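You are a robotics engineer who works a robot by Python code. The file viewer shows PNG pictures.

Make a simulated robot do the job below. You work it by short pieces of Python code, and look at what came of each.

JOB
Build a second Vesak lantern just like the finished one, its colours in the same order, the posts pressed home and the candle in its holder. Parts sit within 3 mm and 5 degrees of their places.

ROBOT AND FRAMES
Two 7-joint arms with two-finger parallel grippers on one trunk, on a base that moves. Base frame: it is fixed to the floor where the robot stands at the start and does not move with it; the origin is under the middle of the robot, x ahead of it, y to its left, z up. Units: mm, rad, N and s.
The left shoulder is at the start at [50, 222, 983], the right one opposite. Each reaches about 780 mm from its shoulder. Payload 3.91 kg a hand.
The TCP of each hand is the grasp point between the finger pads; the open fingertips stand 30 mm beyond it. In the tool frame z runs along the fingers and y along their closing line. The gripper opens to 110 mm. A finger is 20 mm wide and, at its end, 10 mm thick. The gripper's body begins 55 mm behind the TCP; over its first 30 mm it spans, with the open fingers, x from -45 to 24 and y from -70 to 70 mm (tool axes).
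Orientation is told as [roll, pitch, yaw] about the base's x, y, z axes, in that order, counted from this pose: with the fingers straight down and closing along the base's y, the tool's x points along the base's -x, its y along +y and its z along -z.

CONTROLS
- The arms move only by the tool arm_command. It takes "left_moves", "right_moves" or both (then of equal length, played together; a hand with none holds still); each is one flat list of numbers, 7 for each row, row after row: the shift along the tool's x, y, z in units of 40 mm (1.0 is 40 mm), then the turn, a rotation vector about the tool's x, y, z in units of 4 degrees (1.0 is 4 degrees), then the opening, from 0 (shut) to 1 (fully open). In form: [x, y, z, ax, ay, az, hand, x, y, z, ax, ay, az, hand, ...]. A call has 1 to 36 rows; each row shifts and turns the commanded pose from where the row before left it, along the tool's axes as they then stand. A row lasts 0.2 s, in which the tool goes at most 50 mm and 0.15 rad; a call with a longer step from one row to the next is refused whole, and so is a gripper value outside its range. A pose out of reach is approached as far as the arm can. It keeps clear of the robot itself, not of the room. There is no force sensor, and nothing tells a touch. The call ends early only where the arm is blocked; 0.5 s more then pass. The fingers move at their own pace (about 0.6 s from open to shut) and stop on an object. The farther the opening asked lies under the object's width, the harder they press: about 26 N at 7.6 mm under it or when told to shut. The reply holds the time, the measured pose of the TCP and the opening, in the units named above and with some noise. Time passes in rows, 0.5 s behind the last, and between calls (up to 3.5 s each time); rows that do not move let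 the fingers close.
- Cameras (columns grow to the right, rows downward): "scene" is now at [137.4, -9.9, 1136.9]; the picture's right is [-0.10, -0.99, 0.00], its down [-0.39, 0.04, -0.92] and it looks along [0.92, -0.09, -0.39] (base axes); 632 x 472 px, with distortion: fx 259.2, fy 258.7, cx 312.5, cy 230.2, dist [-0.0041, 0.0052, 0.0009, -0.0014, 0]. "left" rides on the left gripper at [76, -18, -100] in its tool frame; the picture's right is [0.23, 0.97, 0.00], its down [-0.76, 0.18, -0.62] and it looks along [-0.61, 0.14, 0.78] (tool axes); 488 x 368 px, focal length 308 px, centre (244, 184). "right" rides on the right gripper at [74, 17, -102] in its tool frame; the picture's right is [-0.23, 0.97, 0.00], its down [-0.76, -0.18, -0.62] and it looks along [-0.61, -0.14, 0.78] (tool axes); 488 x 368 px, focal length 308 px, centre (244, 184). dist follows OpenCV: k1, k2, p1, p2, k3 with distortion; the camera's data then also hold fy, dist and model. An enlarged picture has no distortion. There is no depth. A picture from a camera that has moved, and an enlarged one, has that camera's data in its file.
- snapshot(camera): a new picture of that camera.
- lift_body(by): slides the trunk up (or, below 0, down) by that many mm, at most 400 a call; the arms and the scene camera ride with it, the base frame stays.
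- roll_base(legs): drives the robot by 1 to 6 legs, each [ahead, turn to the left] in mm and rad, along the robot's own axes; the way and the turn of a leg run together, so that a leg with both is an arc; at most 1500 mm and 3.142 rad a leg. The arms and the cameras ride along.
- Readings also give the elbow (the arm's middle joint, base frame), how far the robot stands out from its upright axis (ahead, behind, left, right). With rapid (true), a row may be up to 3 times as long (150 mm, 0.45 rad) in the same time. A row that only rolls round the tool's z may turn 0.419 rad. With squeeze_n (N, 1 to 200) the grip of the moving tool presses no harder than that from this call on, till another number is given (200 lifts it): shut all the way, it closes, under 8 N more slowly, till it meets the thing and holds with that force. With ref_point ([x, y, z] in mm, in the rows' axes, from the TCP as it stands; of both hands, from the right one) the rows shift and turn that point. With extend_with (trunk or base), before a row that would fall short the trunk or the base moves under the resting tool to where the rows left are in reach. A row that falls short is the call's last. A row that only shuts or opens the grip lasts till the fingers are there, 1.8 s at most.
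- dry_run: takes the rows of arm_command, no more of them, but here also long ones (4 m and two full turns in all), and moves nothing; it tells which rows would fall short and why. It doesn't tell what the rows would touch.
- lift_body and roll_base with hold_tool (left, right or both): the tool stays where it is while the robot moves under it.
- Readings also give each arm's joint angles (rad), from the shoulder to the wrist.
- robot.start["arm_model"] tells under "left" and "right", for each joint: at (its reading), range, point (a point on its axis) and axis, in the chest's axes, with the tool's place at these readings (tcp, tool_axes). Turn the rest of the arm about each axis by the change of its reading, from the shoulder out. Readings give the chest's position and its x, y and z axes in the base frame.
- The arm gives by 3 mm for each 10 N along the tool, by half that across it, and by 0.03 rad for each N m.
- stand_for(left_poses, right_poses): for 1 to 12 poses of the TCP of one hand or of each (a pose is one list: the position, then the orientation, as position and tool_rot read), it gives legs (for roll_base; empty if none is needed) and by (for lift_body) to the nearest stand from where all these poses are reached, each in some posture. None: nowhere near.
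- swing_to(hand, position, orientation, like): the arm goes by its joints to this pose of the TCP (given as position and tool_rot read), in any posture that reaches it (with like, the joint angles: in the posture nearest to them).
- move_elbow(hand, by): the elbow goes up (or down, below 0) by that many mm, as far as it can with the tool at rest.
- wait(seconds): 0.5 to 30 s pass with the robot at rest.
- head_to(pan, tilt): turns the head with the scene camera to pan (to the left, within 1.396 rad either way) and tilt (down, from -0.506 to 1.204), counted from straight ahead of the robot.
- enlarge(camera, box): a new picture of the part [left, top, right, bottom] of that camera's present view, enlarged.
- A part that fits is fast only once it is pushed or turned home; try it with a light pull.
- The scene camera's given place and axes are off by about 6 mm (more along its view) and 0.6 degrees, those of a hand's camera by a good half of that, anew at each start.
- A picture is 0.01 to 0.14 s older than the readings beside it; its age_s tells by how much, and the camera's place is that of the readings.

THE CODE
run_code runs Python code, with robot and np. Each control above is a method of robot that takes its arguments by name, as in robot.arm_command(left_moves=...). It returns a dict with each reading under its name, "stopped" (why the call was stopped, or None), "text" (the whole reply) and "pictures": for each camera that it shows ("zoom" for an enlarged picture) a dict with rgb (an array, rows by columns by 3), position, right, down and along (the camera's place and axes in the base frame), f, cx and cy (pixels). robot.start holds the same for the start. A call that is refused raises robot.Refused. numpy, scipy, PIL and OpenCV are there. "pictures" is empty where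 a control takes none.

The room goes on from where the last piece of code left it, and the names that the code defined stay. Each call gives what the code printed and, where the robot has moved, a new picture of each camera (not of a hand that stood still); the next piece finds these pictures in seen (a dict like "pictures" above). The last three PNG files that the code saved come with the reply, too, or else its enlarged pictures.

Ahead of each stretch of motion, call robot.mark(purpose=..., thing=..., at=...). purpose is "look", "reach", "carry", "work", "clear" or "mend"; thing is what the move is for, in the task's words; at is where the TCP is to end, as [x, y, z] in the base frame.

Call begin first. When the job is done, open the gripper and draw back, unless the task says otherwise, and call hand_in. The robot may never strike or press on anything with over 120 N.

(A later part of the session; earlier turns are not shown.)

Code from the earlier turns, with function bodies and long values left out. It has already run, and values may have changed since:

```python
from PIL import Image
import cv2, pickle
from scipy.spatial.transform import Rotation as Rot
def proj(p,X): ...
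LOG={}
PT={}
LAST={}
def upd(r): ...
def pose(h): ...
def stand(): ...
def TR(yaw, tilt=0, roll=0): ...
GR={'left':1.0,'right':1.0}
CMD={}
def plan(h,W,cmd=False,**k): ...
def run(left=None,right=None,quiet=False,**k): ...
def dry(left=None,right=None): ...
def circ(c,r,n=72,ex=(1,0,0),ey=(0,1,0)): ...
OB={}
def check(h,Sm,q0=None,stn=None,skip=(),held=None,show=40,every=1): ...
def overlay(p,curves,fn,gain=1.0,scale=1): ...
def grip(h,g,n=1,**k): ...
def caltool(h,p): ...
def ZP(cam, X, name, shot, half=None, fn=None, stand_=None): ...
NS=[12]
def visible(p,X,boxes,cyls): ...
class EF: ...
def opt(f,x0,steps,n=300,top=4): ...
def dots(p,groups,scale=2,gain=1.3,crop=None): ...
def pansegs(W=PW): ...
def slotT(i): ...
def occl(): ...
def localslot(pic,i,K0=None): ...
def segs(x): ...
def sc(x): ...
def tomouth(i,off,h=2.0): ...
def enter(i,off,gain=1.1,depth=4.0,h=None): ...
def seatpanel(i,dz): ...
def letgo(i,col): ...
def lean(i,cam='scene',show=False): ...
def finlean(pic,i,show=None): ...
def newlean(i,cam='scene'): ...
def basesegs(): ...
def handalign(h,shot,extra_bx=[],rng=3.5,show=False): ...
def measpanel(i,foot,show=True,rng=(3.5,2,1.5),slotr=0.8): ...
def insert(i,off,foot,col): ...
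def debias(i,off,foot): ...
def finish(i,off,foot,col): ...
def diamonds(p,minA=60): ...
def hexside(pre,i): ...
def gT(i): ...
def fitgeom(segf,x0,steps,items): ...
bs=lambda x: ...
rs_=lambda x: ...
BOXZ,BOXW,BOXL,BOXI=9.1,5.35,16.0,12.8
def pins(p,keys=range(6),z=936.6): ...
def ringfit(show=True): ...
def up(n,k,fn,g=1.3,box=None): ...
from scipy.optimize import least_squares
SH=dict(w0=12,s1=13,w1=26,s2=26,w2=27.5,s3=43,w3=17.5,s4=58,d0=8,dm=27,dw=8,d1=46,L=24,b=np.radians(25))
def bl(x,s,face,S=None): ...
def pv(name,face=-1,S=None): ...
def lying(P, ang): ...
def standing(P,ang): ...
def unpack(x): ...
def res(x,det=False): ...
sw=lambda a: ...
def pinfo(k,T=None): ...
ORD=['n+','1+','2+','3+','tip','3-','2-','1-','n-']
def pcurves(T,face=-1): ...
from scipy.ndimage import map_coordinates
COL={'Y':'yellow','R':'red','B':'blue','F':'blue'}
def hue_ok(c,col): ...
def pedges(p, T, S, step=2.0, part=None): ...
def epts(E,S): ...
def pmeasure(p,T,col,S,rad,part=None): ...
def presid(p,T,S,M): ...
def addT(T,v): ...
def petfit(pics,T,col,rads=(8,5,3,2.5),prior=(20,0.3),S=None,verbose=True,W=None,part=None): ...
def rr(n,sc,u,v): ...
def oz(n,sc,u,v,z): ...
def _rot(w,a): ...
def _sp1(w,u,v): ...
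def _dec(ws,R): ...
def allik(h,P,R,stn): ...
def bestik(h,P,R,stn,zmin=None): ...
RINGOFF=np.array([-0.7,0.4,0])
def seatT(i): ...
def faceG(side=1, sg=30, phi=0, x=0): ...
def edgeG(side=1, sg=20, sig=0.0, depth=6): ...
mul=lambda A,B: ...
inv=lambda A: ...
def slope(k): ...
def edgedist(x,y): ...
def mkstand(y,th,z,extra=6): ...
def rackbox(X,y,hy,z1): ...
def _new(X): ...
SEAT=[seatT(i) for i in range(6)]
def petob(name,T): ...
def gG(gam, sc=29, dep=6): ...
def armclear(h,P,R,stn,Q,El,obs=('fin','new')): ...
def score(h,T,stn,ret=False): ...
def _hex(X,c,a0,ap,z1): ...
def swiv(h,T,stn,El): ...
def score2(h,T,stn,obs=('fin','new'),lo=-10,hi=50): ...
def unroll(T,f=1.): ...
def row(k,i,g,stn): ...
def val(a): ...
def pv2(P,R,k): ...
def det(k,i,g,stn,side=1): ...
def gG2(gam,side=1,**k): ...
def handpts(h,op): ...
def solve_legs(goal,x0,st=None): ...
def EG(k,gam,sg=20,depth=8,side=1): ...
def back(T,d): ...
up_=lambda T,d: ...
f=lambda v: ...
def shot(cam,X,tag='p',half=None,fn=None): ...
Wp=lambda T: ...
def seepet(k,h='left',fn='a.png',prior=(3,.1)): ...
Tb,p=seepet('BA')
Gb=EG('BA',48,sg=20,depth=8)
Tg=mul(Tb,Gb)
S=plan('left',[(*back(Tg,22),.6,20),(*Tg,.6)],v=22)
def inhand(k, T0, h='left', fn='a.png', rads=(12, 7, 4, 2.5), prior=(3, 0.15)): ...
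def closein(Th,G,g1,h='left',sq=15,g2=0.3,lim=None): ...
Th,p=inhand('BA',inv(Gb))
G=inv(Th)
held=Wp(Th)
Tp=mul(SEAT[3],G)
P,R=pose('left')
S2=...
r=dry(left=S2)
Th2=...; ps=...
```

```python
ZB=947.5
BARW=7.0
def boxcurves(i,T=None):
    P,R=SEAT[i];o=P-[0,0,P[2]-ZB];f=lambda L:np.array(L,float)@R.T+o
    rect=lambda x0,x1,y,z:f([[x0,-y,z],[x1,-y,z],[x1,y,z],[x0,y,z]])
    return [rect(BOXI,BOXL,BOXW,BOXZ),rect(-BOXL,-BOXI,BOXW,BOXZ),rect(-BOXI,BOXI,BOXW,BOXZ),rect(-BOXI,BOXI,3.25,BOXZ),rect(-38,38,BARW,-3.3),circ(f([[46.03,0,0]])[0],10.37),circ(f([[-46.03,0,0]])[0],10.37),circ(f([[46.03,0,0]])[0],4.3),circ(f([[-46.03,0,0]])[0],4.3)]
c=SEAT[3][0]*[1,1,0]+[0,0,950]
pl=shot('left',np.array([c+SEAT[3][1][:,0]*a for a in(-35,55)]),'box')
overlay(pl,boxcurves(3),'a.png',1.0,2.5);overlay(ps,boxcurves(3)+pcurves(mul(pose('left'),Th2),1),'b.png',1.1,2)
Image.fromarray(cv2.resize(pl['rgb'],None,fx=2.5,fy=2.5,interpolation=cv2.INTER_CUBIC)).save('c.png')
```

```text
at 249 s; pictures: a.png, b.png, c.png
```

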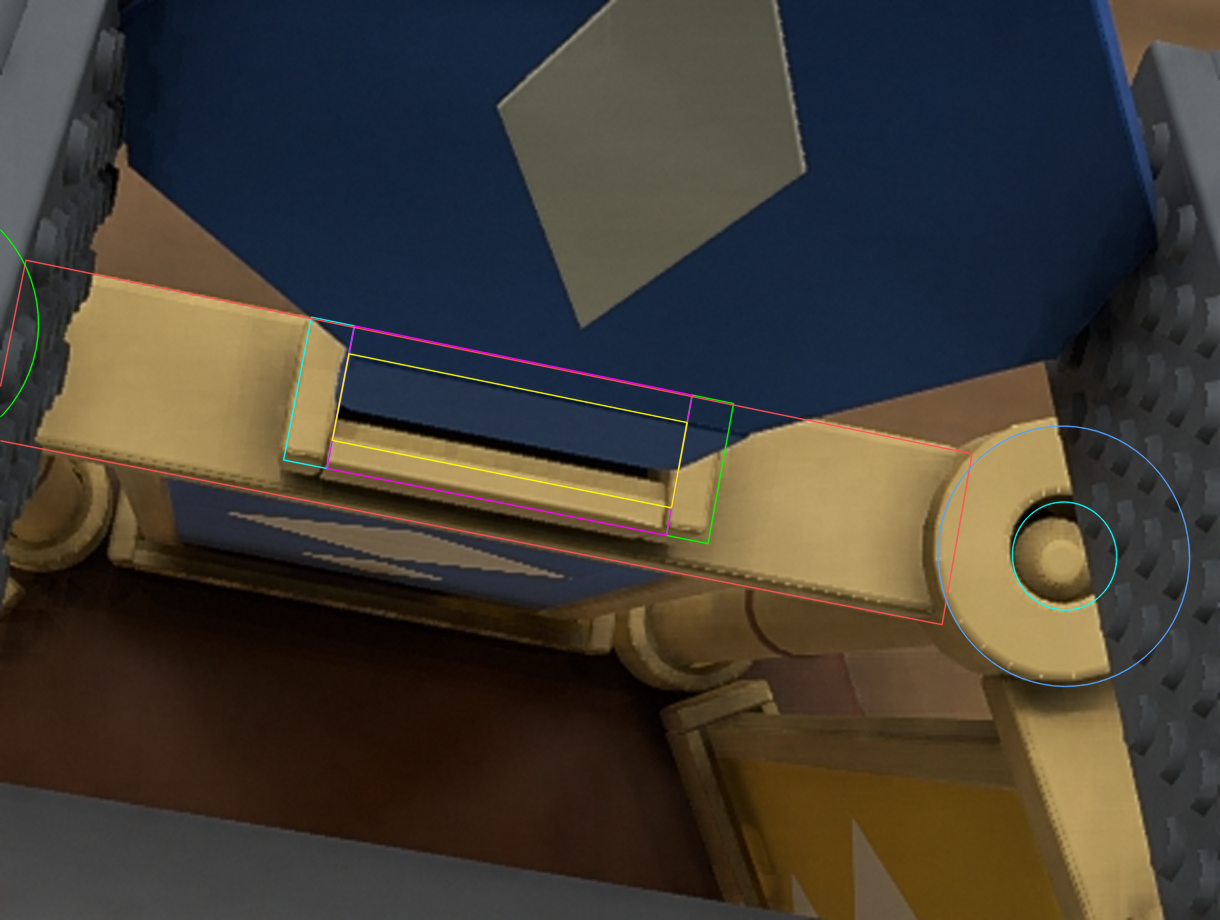

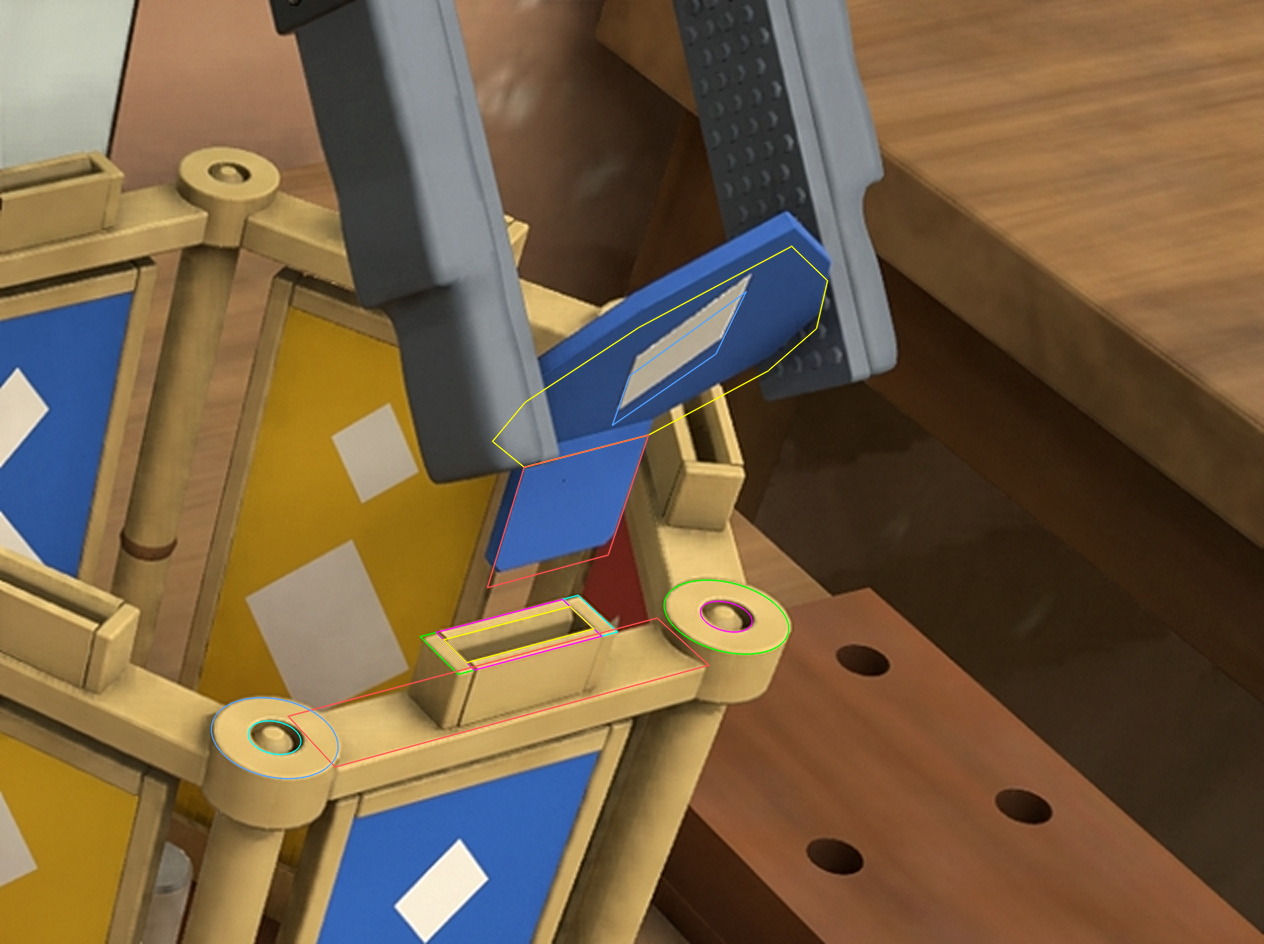

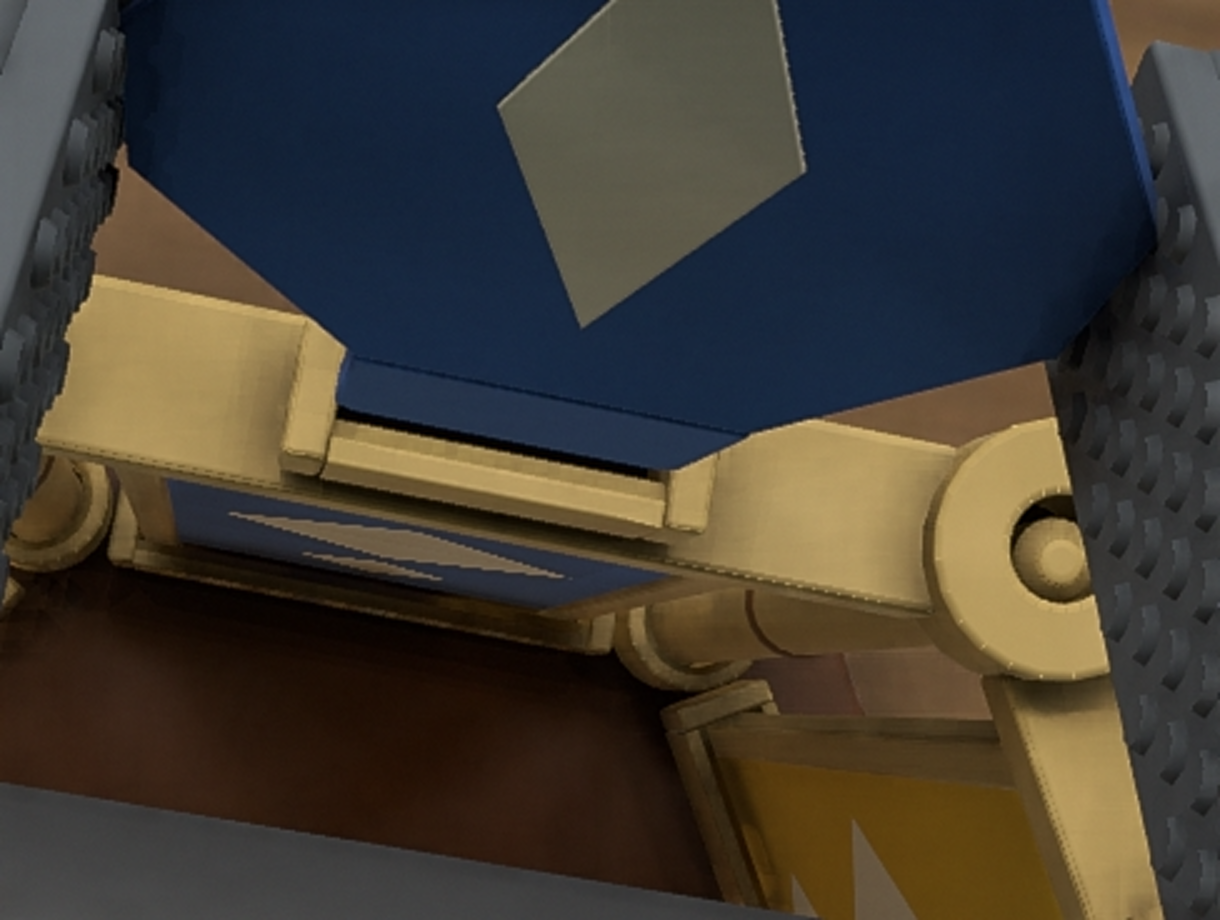

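```python
def ringedges(p,idx):
    # points, directions of the ring's top edges
    X=[];D=[]
    for i in idx:
        P,R=SEAT[i];o=P-[0,0,P[2]-ZB]
        def seg(a,b,st=1.5):
            a=np.array(a,float);b=np.array(b,float);n=max(3,int(np.linalg.norm(b-a)/st))
            for t in np.linspace(.1,.9,n): X.append(R@(a+(b-a)*t)+o);D.append(R@(b-a)/np.linalg.norm(b-a))
        cam=R.T@(p['position']-o)
        for s in(1,-1):
            seg([-BOXL,s*(BOXW-.15),BOXZ],[BOXL,s*(BOXW-.15),BOXZ]);seg([s*(BOXL-.15),-BOXW,BOXZ],[s*(BOXL-.15),BOXW,BOXZ],.8);seg([s*BOXI,-BOXW,BOXZ],[s*BOXI,BOXW,BOXZ],.8)
            for e in(1,-1): seg([e*18,s*6.8,-3.3],[e*36,s*6.8,-3.3])
    for j in set(list(idx)+[(i+1)%6 for i in idx]):
        c=PT['K%d'%j]*[1,1,0]+RINGOFF+[0,0,ZB]
        for r,n in((10.3,44),(4.3,24)):
            for a in np.linspace(0,2*np.pi,n,endpoint=False): X.append(c+r*np.array([np.cos(a),np.sin(a),0]));D.append(np.array([-np.sin(a),np.cos(a),0]))
    return np.array(X),np.array(D)
def handboxes(h,T):
    P,R=T;w=LAST[h+'_width']/2;B=[]
    for s in(1,-1):
        B+=[(P+R@[0,s*(w+5),-12],R,np.array([11.5,6.5,43.5])),(P+R@[0,s*(w+9),-22],R,np.array([13,10.5,35.]))]
    return B+[(P+R@[-10,0,-72],R,np.array([35,70,17.]))]
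def inhull(p,Xh,X,m=3):
    hull=cv2.convexHull(proj(p,Xh).astype(np.float32));return np.array([cv2.pointPolygonTest(hull,(float(u),float(v)),True)>-m for u,v in proj(p,X)])
PBL=np.array([pv(a,f) for a in ORD for f in(1,-1)]);PTB=np.array([pv(a,f) for a in('n+','n-','t+','t-') for f in(1,-1)])
PLACED={}
def ringvis(p,X,h,Thand,Tpet):
    B=handboxes(h,Thand) if Thand is not None else []
    for i in range(6):
        P,R=SEAT[i];B.append((P*[1,1,0]+[0,0,ZB+2.5],R,np.array([15.3,4.7,6.0])))
    v=visible(p,X,B,[])
    for T in ([Tpet] if Tpet is not None else [])+list(PLACED.values()):
        for part in(PBL,PTB):
            Xh=part@T[1].T+T[0]
            if ((Xh-p['position'])@p['along']).min()<20: continue
            v&=~(inhull(p,Xh,X)&(np.linalg.norm(X-p['position'],axis=1)>np.linalg.norm(Xh-p['position'],axis=1).min()-5))
    return v
def movecam(p,T):
    q=dict(p);q.update(position=T[0]+T[1]@p['position'],right=T[1]@p['right'],down=T[1]@p['down'],along=T[1]@p['along']);return q
def grads(p,sig):
    g=np.sqrt(p['rgb'].astype(np.float32)+8);g=cv2.GaussianBlur(g,(0,0),sig);return np.gradient(g,axis=1),np.gradient(g,axis=0)
def normals(p,X,D):
    uv=proj(p,X);d=proj(p,X+D*.01)-uv;d/=np.linalg.norm(d,axis=1)[:,None]+1e-12;return uv,np.c_[-d[:,1],d[:,0]]
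def gmag(G,Q,n):
    s=0
    for c in range(3): s=s+(map_coordinates(G[0][...,c],[Q[...,1],Q[...,0]],order=1)*n[...,0]+map_coordinates(G[1][...,c],[Q[...,1],Q[...,0]],order=1)*n[...,1])**2
    return np.sqrt(s)
def coarse(p,X,D,rad):
    G=grads(p,1.2);uv,n=normals(p,X,D);g=np.arange(-rad,rad+1.);S=np.array(np.meshgrid(g,g)).reshape(2,-1).T
    v=np.sqrt(gmag(G,uv[None]+S[:,None],n[None])).mean(1);return S[np.argmax(v)],uv,n
def rmeasure(p,X,D,rad,shift=0):
    G=grads(p,0.9);uv,n=normals(p,X,D);uv=uv+shift;ts=np.arange(-rad,rad+.01,.25);m=gmag(G,uv[:,None]+n[:,None]*ts[None,:,None],n[:,None])
    j=np.argmax(m*np.exp(-.5*(ts/(rad*.9))**2),1)
    for _ in range(6):
        jj=np.clip(j,1,len(ts)-2);r=np.arange(len(j));j=np.where(m[r,jj+1]>m[r,jj],jj+1,np.where(m[r,jj-1]>m[r,jj],jj-1,jj))
    ok=(j>0)&(j<len(ts)-1)&(m[r,j]>0.2);return X[ok],(uv+n*ts[j][:,None])[ok],n[ok]
def relfit(k,i,Th,h='left',scene=True,show=True):
    P,R=pose(h);col=COL[k[0]];NS[0]+=1;n='%s%d'%(h[0],NS[0]);Tw=mul((P,R),Th);c=SEAT[i][0]*[1,1,0]+[0,0,950]
    ZP(h,Wp(Tw),n+'_in',n);ZP(h,np.array([c+SEAT[i][1][:,0]*a+SEAT[i][1][:,1]*b for a in(-56,56) for b in(-12,12)]),n+'_box',n)
    pin=caltool(h,LOG[n+'_in']);pbx=caltool(h,LOG[n+'_box']);Th=petfit([pin],Th,col,rads=(10,6,4,2.5),prior=(3,.15))
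    ps=shot('scene',np.vstack([Wp(Tw),c+SEAT[i][1][:,0]*55,c-SEAT[i][1][:,0]*55]),'ins') if scene else None
    def model(x):
        Ht=addT((P,R),x[:6]);T=addT(Th,x[6:12]);q=None
        if scene: Rr=Rot.from_rotvec(x[12:15]).as_matrix();q=movecam(ps,(ps['position']-Rr@ps['position'],Rr))
        return Ht,T,q
    x=np.zeros(15);Xa,Da=ringedges(movecam(pbx,(P,R)),[(i-1)%6,i,(i+1)%6]);Xs,Ds=ringedges(ps or pbx,range(6))
    for it,rad in enumerate((4,3,2.5,2)):
        Ht,T,q=model(x);Tw=mul(Ht,T);pb=movecam(pbx,Ht);v=ringvis(pb,Xa,h,Ht,Tw)
        sh=coarse(pb,Xa[v],Da[v],14)[0] if it==0 else 0;Mr=rmeasure(pb,Xa[v],Da[v],rad,sh);Mp=pmeasure(pin,T,col,SH,2.5)
        if scene:
            v=ringvis(q,Xs,h,Ht,Tw);sh=coarse(q,Xs[v],Ds[v],8)[0] if it==0 else 0;Ms=rmeasure(q,Xs[v],Ds[v],rad*.8,sh);Mq=pmeasure(q,Tw,col,SH,(11,6,3.5,2.5)[it])
        def f(x,parts=False):
            Ht,T,q=model(x);r=[((proj(movecam(pbx,Ht),Mr[0])-Mr[1])*Mr[2]).sum(1),presid(pin,T,SH,Mp)*.7]
            if scene: r+=[((proj(q,Ms[0])-Ms[1])*Ms[2]).sum(1),presid(q,mul(Ht,T),SH,Mq)]
            return r if parts else np.concatenate(r+[x[:3]/2.,x[3:6]/.003,x[6:9]/2,x[9:12]/.05,x[12:]/.002])
        x=least_squares(f,x,loss='cauchy',f_scale=(3,1.5,.8,.7)[it],x_scale=[1,1,1,.005,.005,.005,1,1,1,.02,.02,.02,.002,.002,.002]).x
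    Ht,T,q=model(x);Tw=mul(Ht,T);rel=mul(inv(SEAT[i]),Tw);e=rel[0]+rel[1]@[0,0,-25]
    print(' n,med',[(len(r),round(float(np.median(abs(r))),2) if len(r) else 0) for r in f(x,True)],'hand err',x[:3].round(1),np.degrees(x[3:6]).round(2),'in-hand',x[6:9].round(1),np.degrees(x[9:12]).round(1))
    print(' TAB END: along %.2f outward %.2f above floor %.2f (box top 12.4) | turn (about along, outward, up) '%(e[0],e[1],e[2]+25),np.degrees(Rot.from_matrix(rel[1]).as_rotvec()).round(1))
    if show:
        overlay(movecam(pbx,Ht),boxcurves(i)+pcurves(Tw),'a.png',1.1,2.5)
        if scene: overlay(q,boxcurves(i)+pcurves(Tw,1 if (q['position']-Tw[0])@Tw[1][:,1]>0 else -1),'b.png',1.1,2)
    return T,Ht,Tw
Th3,Ht,Tw=relfit('BA',3,Th2)
```

```text
 fit [(119, 0.28)] moved [ 0. -0. -0.] [0. 0. 0.] sd [0.07 0.03 0.11] [0.06 0.06 0.07]
 n,med [(120, 0.46), (118, 0.25), (589, 0.49), (121, 0.15)] hand err [ 1.1 -1.   0.8] [ 0.25 -0.02 -0.14] in-hand [ 0.5 -0.  -0.8] [ 0.2  0.4 -0.4]
 TAB END: along -1.40 outward -1.30 above floor 28.41 (box top 12.4) | turn (about along, outward, up)  [0.1 0.2 0.6]
at 249 s; pictures: a.png, b.png
```

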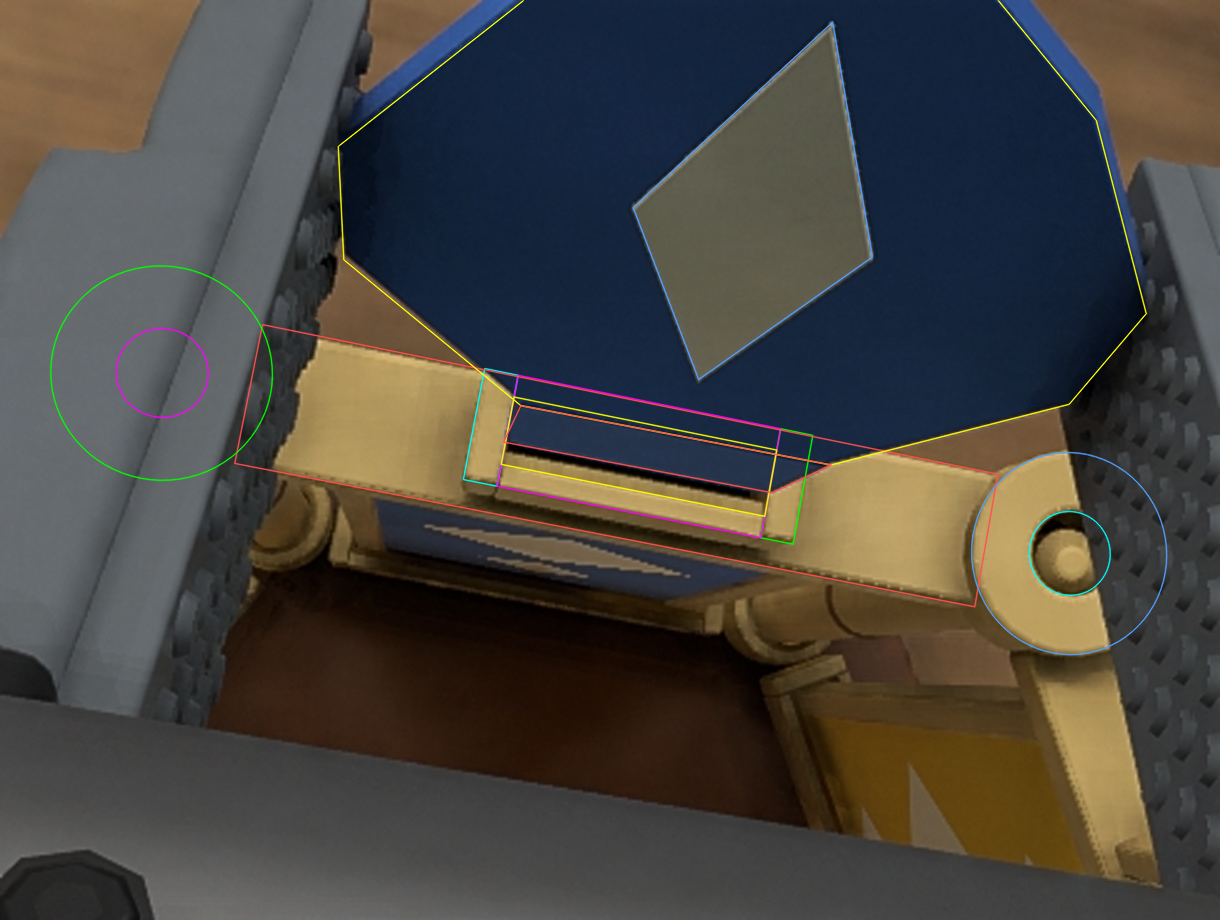

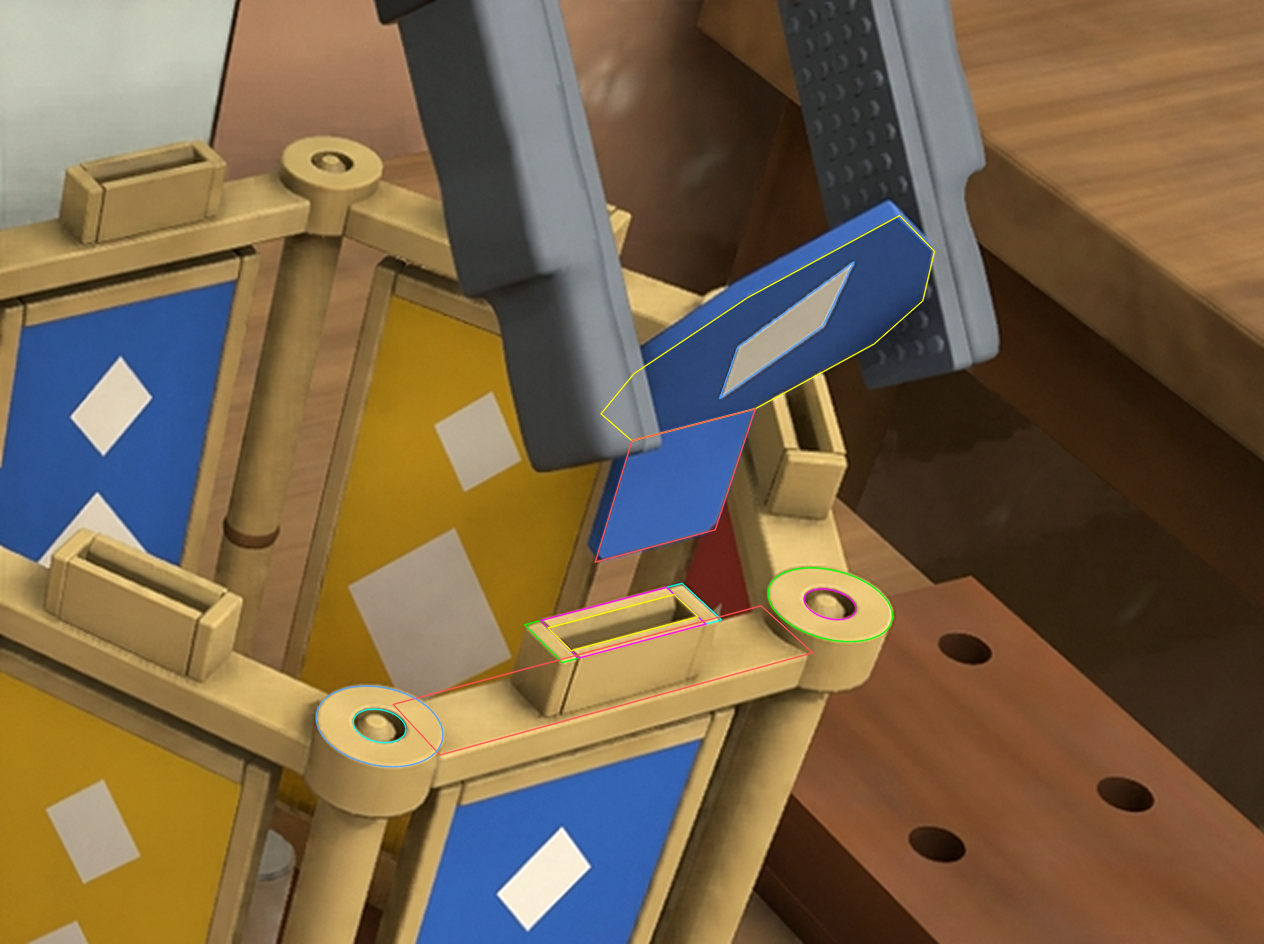

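```python
def toheight(i,Tw,hgt,h='left',v=8,off=(0,0),turn=True,g=None,go=True):
    # move so that the petal stands over its seat, hgt above it
    P,R=pose(h);Tt=(SEAT[i][0]+[0,0,hgt]+SEAT[i][1][:,0]*off[0]+SEAT[i][1][:,1]*off[1],SEAT[i][1])
    e0=Tw[0]+Tw[1]@[0,0,-25];e1=Tt[0]+Tt[1]@[0,0,-25];dR=Tt[1]@Tw[1].T if turn else np.eye(3)
    P1=e1+dR@(P-e0);R1=dR@R;dz=(e1-e0)[2];W=[(P1-[0,0,dz*.55],R1,None,3),(P1,R1,g)] if abs(dz)>6 else [(P1,R1,g)]
    S=plan(h,W,v=v)
    return run(**{h:S}) if go else S
toheight(3,Tw,15.5)
Th3,Ht,Tw=relfit('BA',3,Th3)
```

```text
left [759.6, 21.8, 1014.9] [0.004, 0.728, 0.091] w 53.0 q [1.283, 0.709, -0.998, 1.021, -1.216, 1.819, -1.543] elb [798.5, 304.2, 1107.5]
t 250.3 stand [ 316.6   383.4    -1.13 1165.1 ] stopped None
 err left [ 0.59 -1.47 -1.8 ] [ 0.22 -0.05  0.01]
["left joints allow a turn about the tool's z of: [1.396, -4.712]"]
 fit [(116, 0.26)] moved [-0.5  0.   0.8] [-0.3 -0.4  0.3] sd [0.06 0.03 0.1 ] [0.06 0.06 0.06]
 n,med [(100, 0.45), (117, 0.29), (574, 0.48), (121, 0.19)] hand err [0.4 0.3 2.3] [ 0.29 -0.13 -0.19] in-hand [ 0.4 -0.  -0.7] [ 0.3  0.3 -0.3]
 TAB END: along 0.07 outward -0.10 above floor 14.96 (box top 12.4) | turn (about along, outward, up)  [-0.2 -0.2 -0.1]
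at 250 s; pictures: scene, left, a.png, b.png
```

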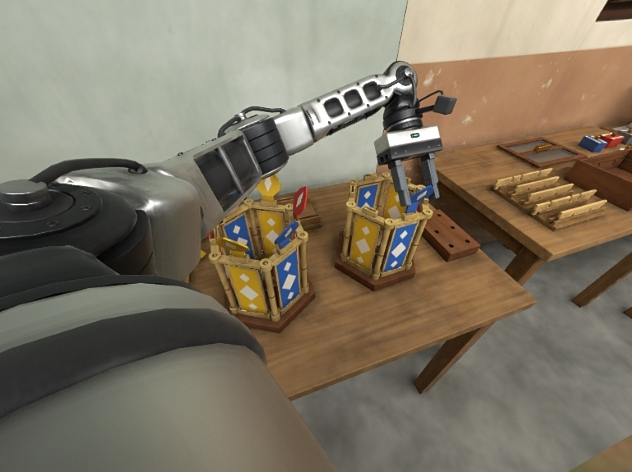

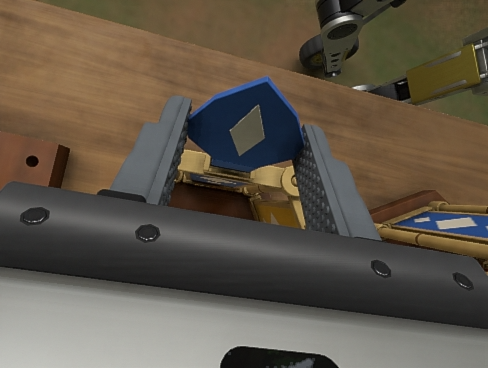

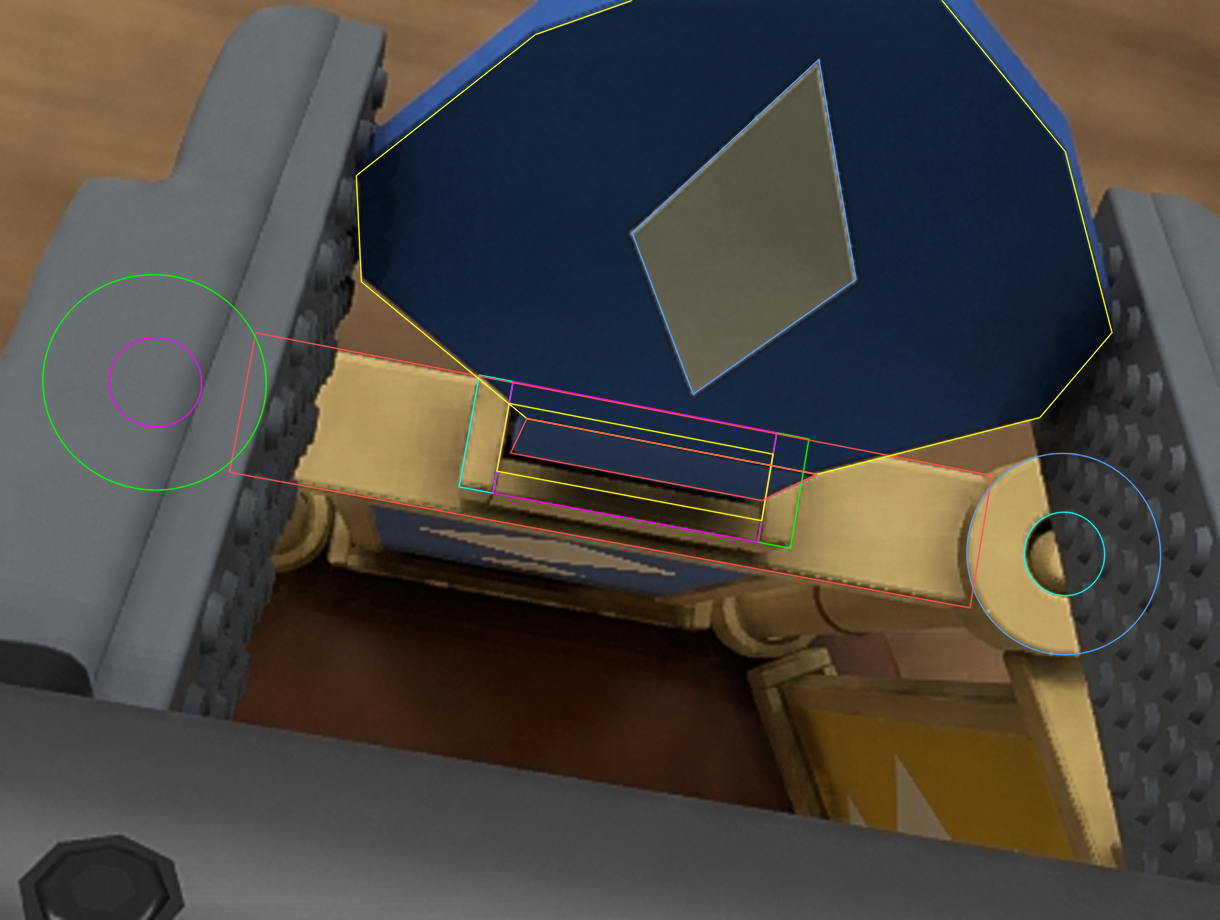

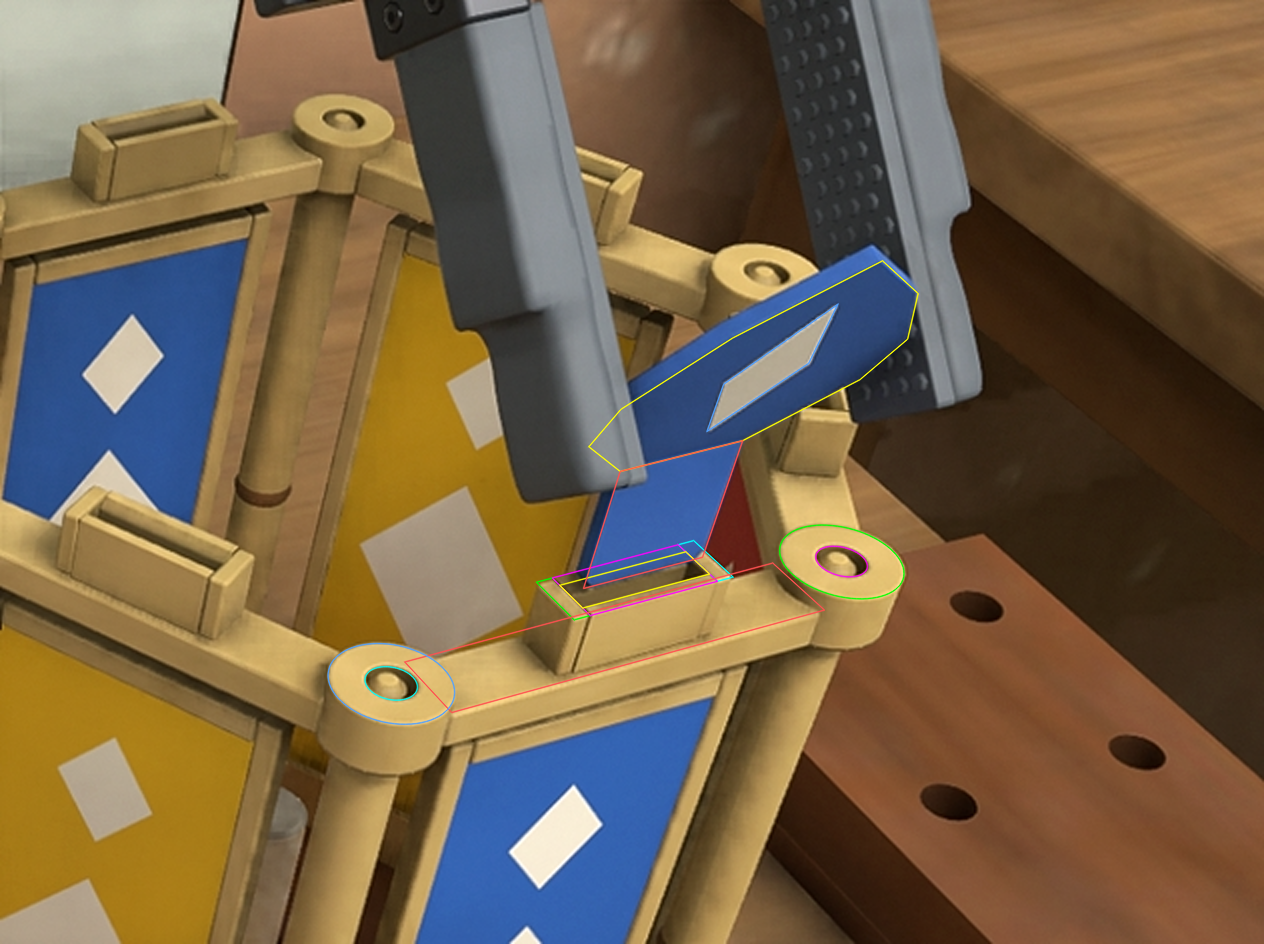

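```python
toheight(3,Tw,0.3,v=6,turn=False)
Th3,Ht,Tw=relfit('BA',3,Th3)
```

```text
left [759.0, 22.7, 1000.3] [0.003, 0.728, 0.091] w 53.0 q [1.255, 0.71, -1.004, 1.026, -1.223, 1.794, -1.562] elb [798.1, 306.3, 1102.6]
t 251.4 stand [ 316.5   383.5    -1.13 1165.1 ] stopped None
 err left [-0.51  0.98  0.06] [-0.04 -0.    0.04]
["left joints allow a turn about the tool's z of: [1.396, -4.712]"]
 fit [(102, 0.32)] moved [0.  0.2 0.1] [-0.4 -0.  -0. ] sd [0.06 0.03 0.08] [0.07 0.08 0.06]
 n,med [(73, 0.47), (102, 0.25), (482, 0.49), (98, 0.2)] hand err [-0.  -0.2  2.4] [-0.32 -0.69 -0.22] in-hand [ 0.1 -0.  -0.1] [ 0.1  0.  -0.1]
 TAB END: along 0.13 outward 0.45 above floor 0.53 (box top 12.4) | turn (about along, outward, up)  [-0.7  0.2 -0.3]
at 251 s; pictures: scene, left, a.png, b.png
```

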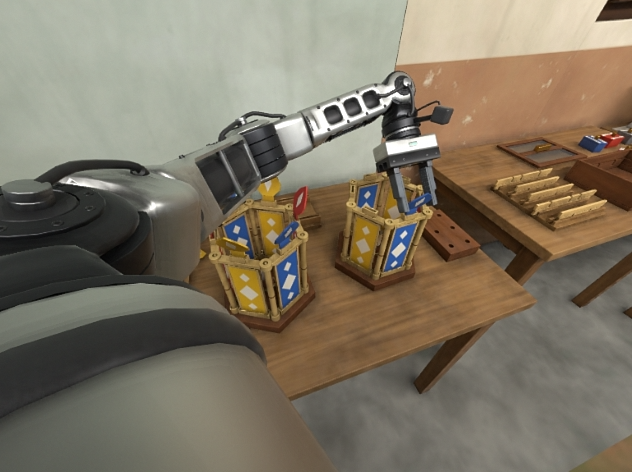

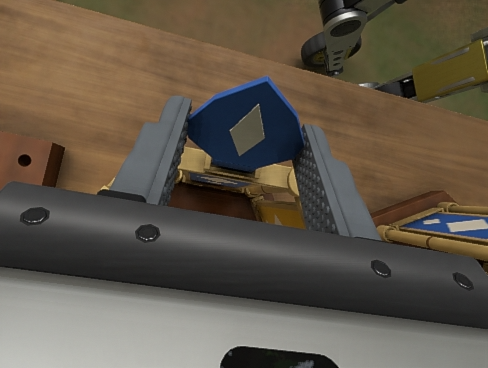

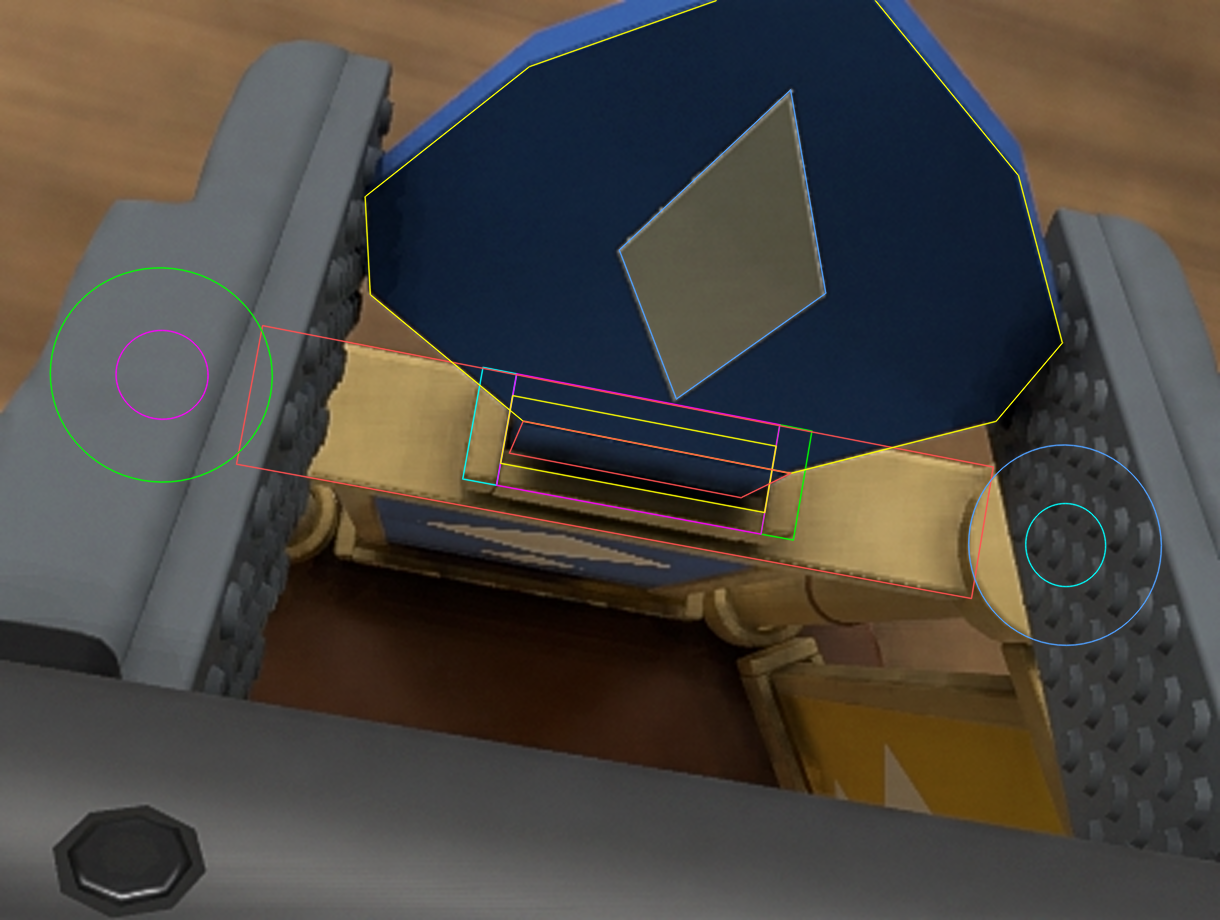

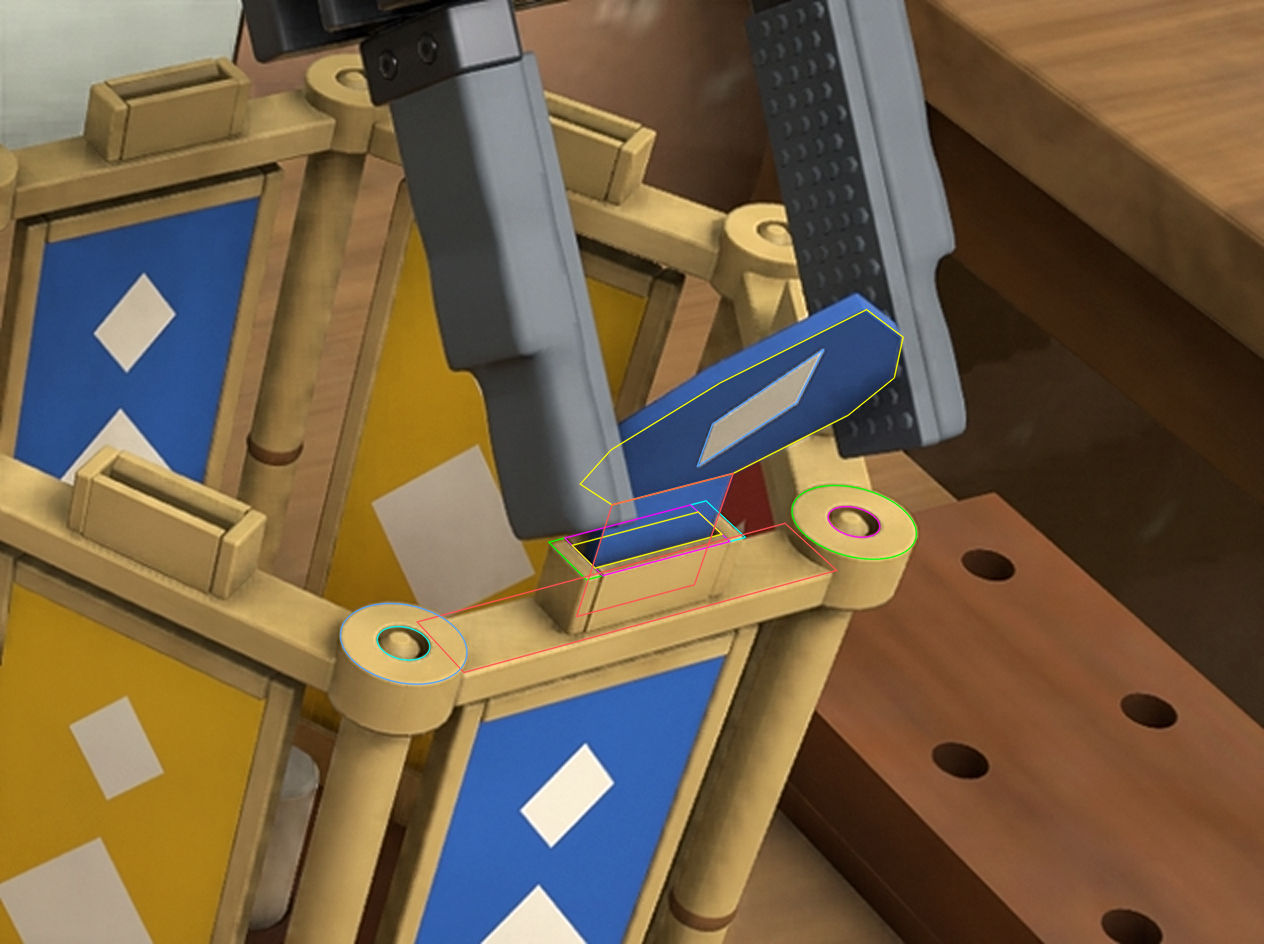

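```python
robot.mark(purpose='work',thing='blue petal',at=[759,22,999])
P,R=pose('left');run(left=plan('left',[(P+[0,0,-1.8],R)],v=3))
Th3,Ht,Tw=relfit('BA',3,Th3,show=False)
```

```text
left [759.1, 22.7, 1000.3] [0.003, 0.727, 0.088] w 53.0 q [1.255, 0.709, -1.004, 1.023, -1.223, 1.796, -1.566] elb [798.1, 306.3, 1102.6]
t 251.9 stand [ 316.4   383.6    -1.13 1165.1 ] stopped None
 err left [0.1 0.  1.8] [ 0.01 -0.06 -0.17]
["left joints allow a turn about the tool's z of: [1.396, -4.712]"]
 fit [(102, 0.25)] moved [-0.1  0.   0.1] [-0.1 -0.1  0. ] sd [0.06 0.03 0.09] [0.07 0.08 0.06]
 n,med [(76, 0.37), (102, 0.22), (480, 0.49), (98, 0.17)] hand err [-0.1 -0.1  2.5] [-0.31 -0.66 -0.03] in-hand [ 0.1 -0.  -0.1] [ 0.  0. -0.]
 TAB END: along 0.23 outward 0.40 above floor 0.54 (box top 12.4) | turn (about along, outward, up)  [-0.8  0.1 -0.3]
at 252 s; pictures: scene, 819_zoom.png, 821_zoom.png, 823_zoom.png
```

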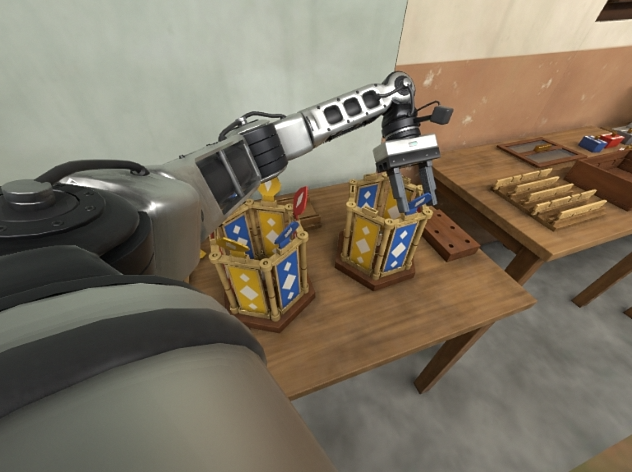

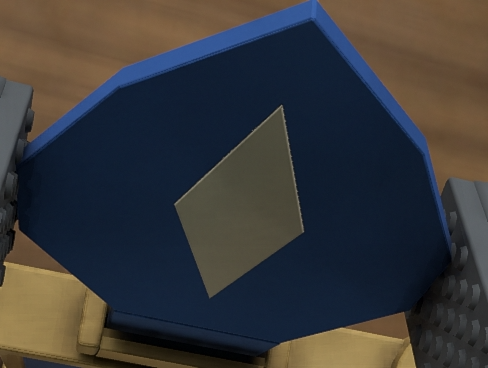

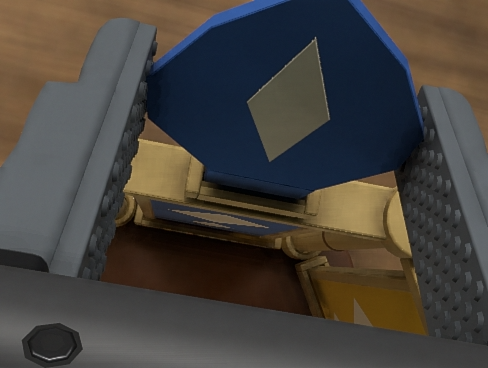

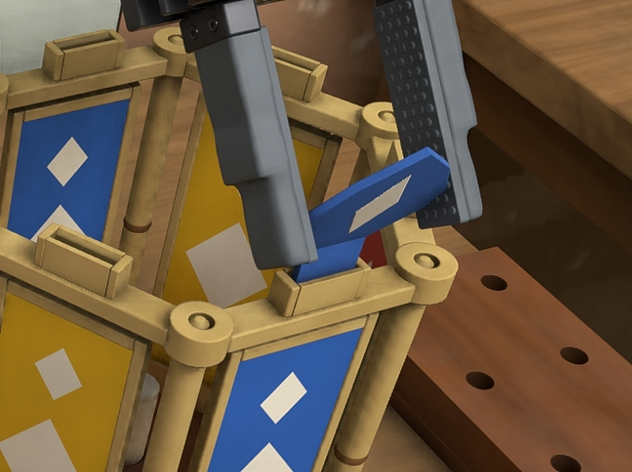

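```python
robot.mark(purpose='clear',thing='blue petal',at=[810,30,1060])
grip('left',0.6)
Th3,Ht,Tw=relfit('BA',3,Th3)
```

```text
left width 65.9 stopped None
 fit [(109, 0.34)] moved [ 2.3  0.1 -1.6] [ 0.4 -2.9 -0.1] sd [0.06 0.02 0.08] [0.07 0.09 0.06]
 n,med [(120, 0.36), (109, 0.24), (453, 0.48), (108, 0.21)] hand err [ 0.6 -0.4  0. ] [-0.09 -0.41  0.02] in-hand [-0. -0. -0.] [ 0.  -0.1  0. ]
 TAB END: along 0.10 outward -0.19 above floor 0.39 (box top 12.4) | turn (about along, outward, up)  [-3.5  0.1  0.2]
at 253 s; pictures: scene, left, a.png, b.png
```

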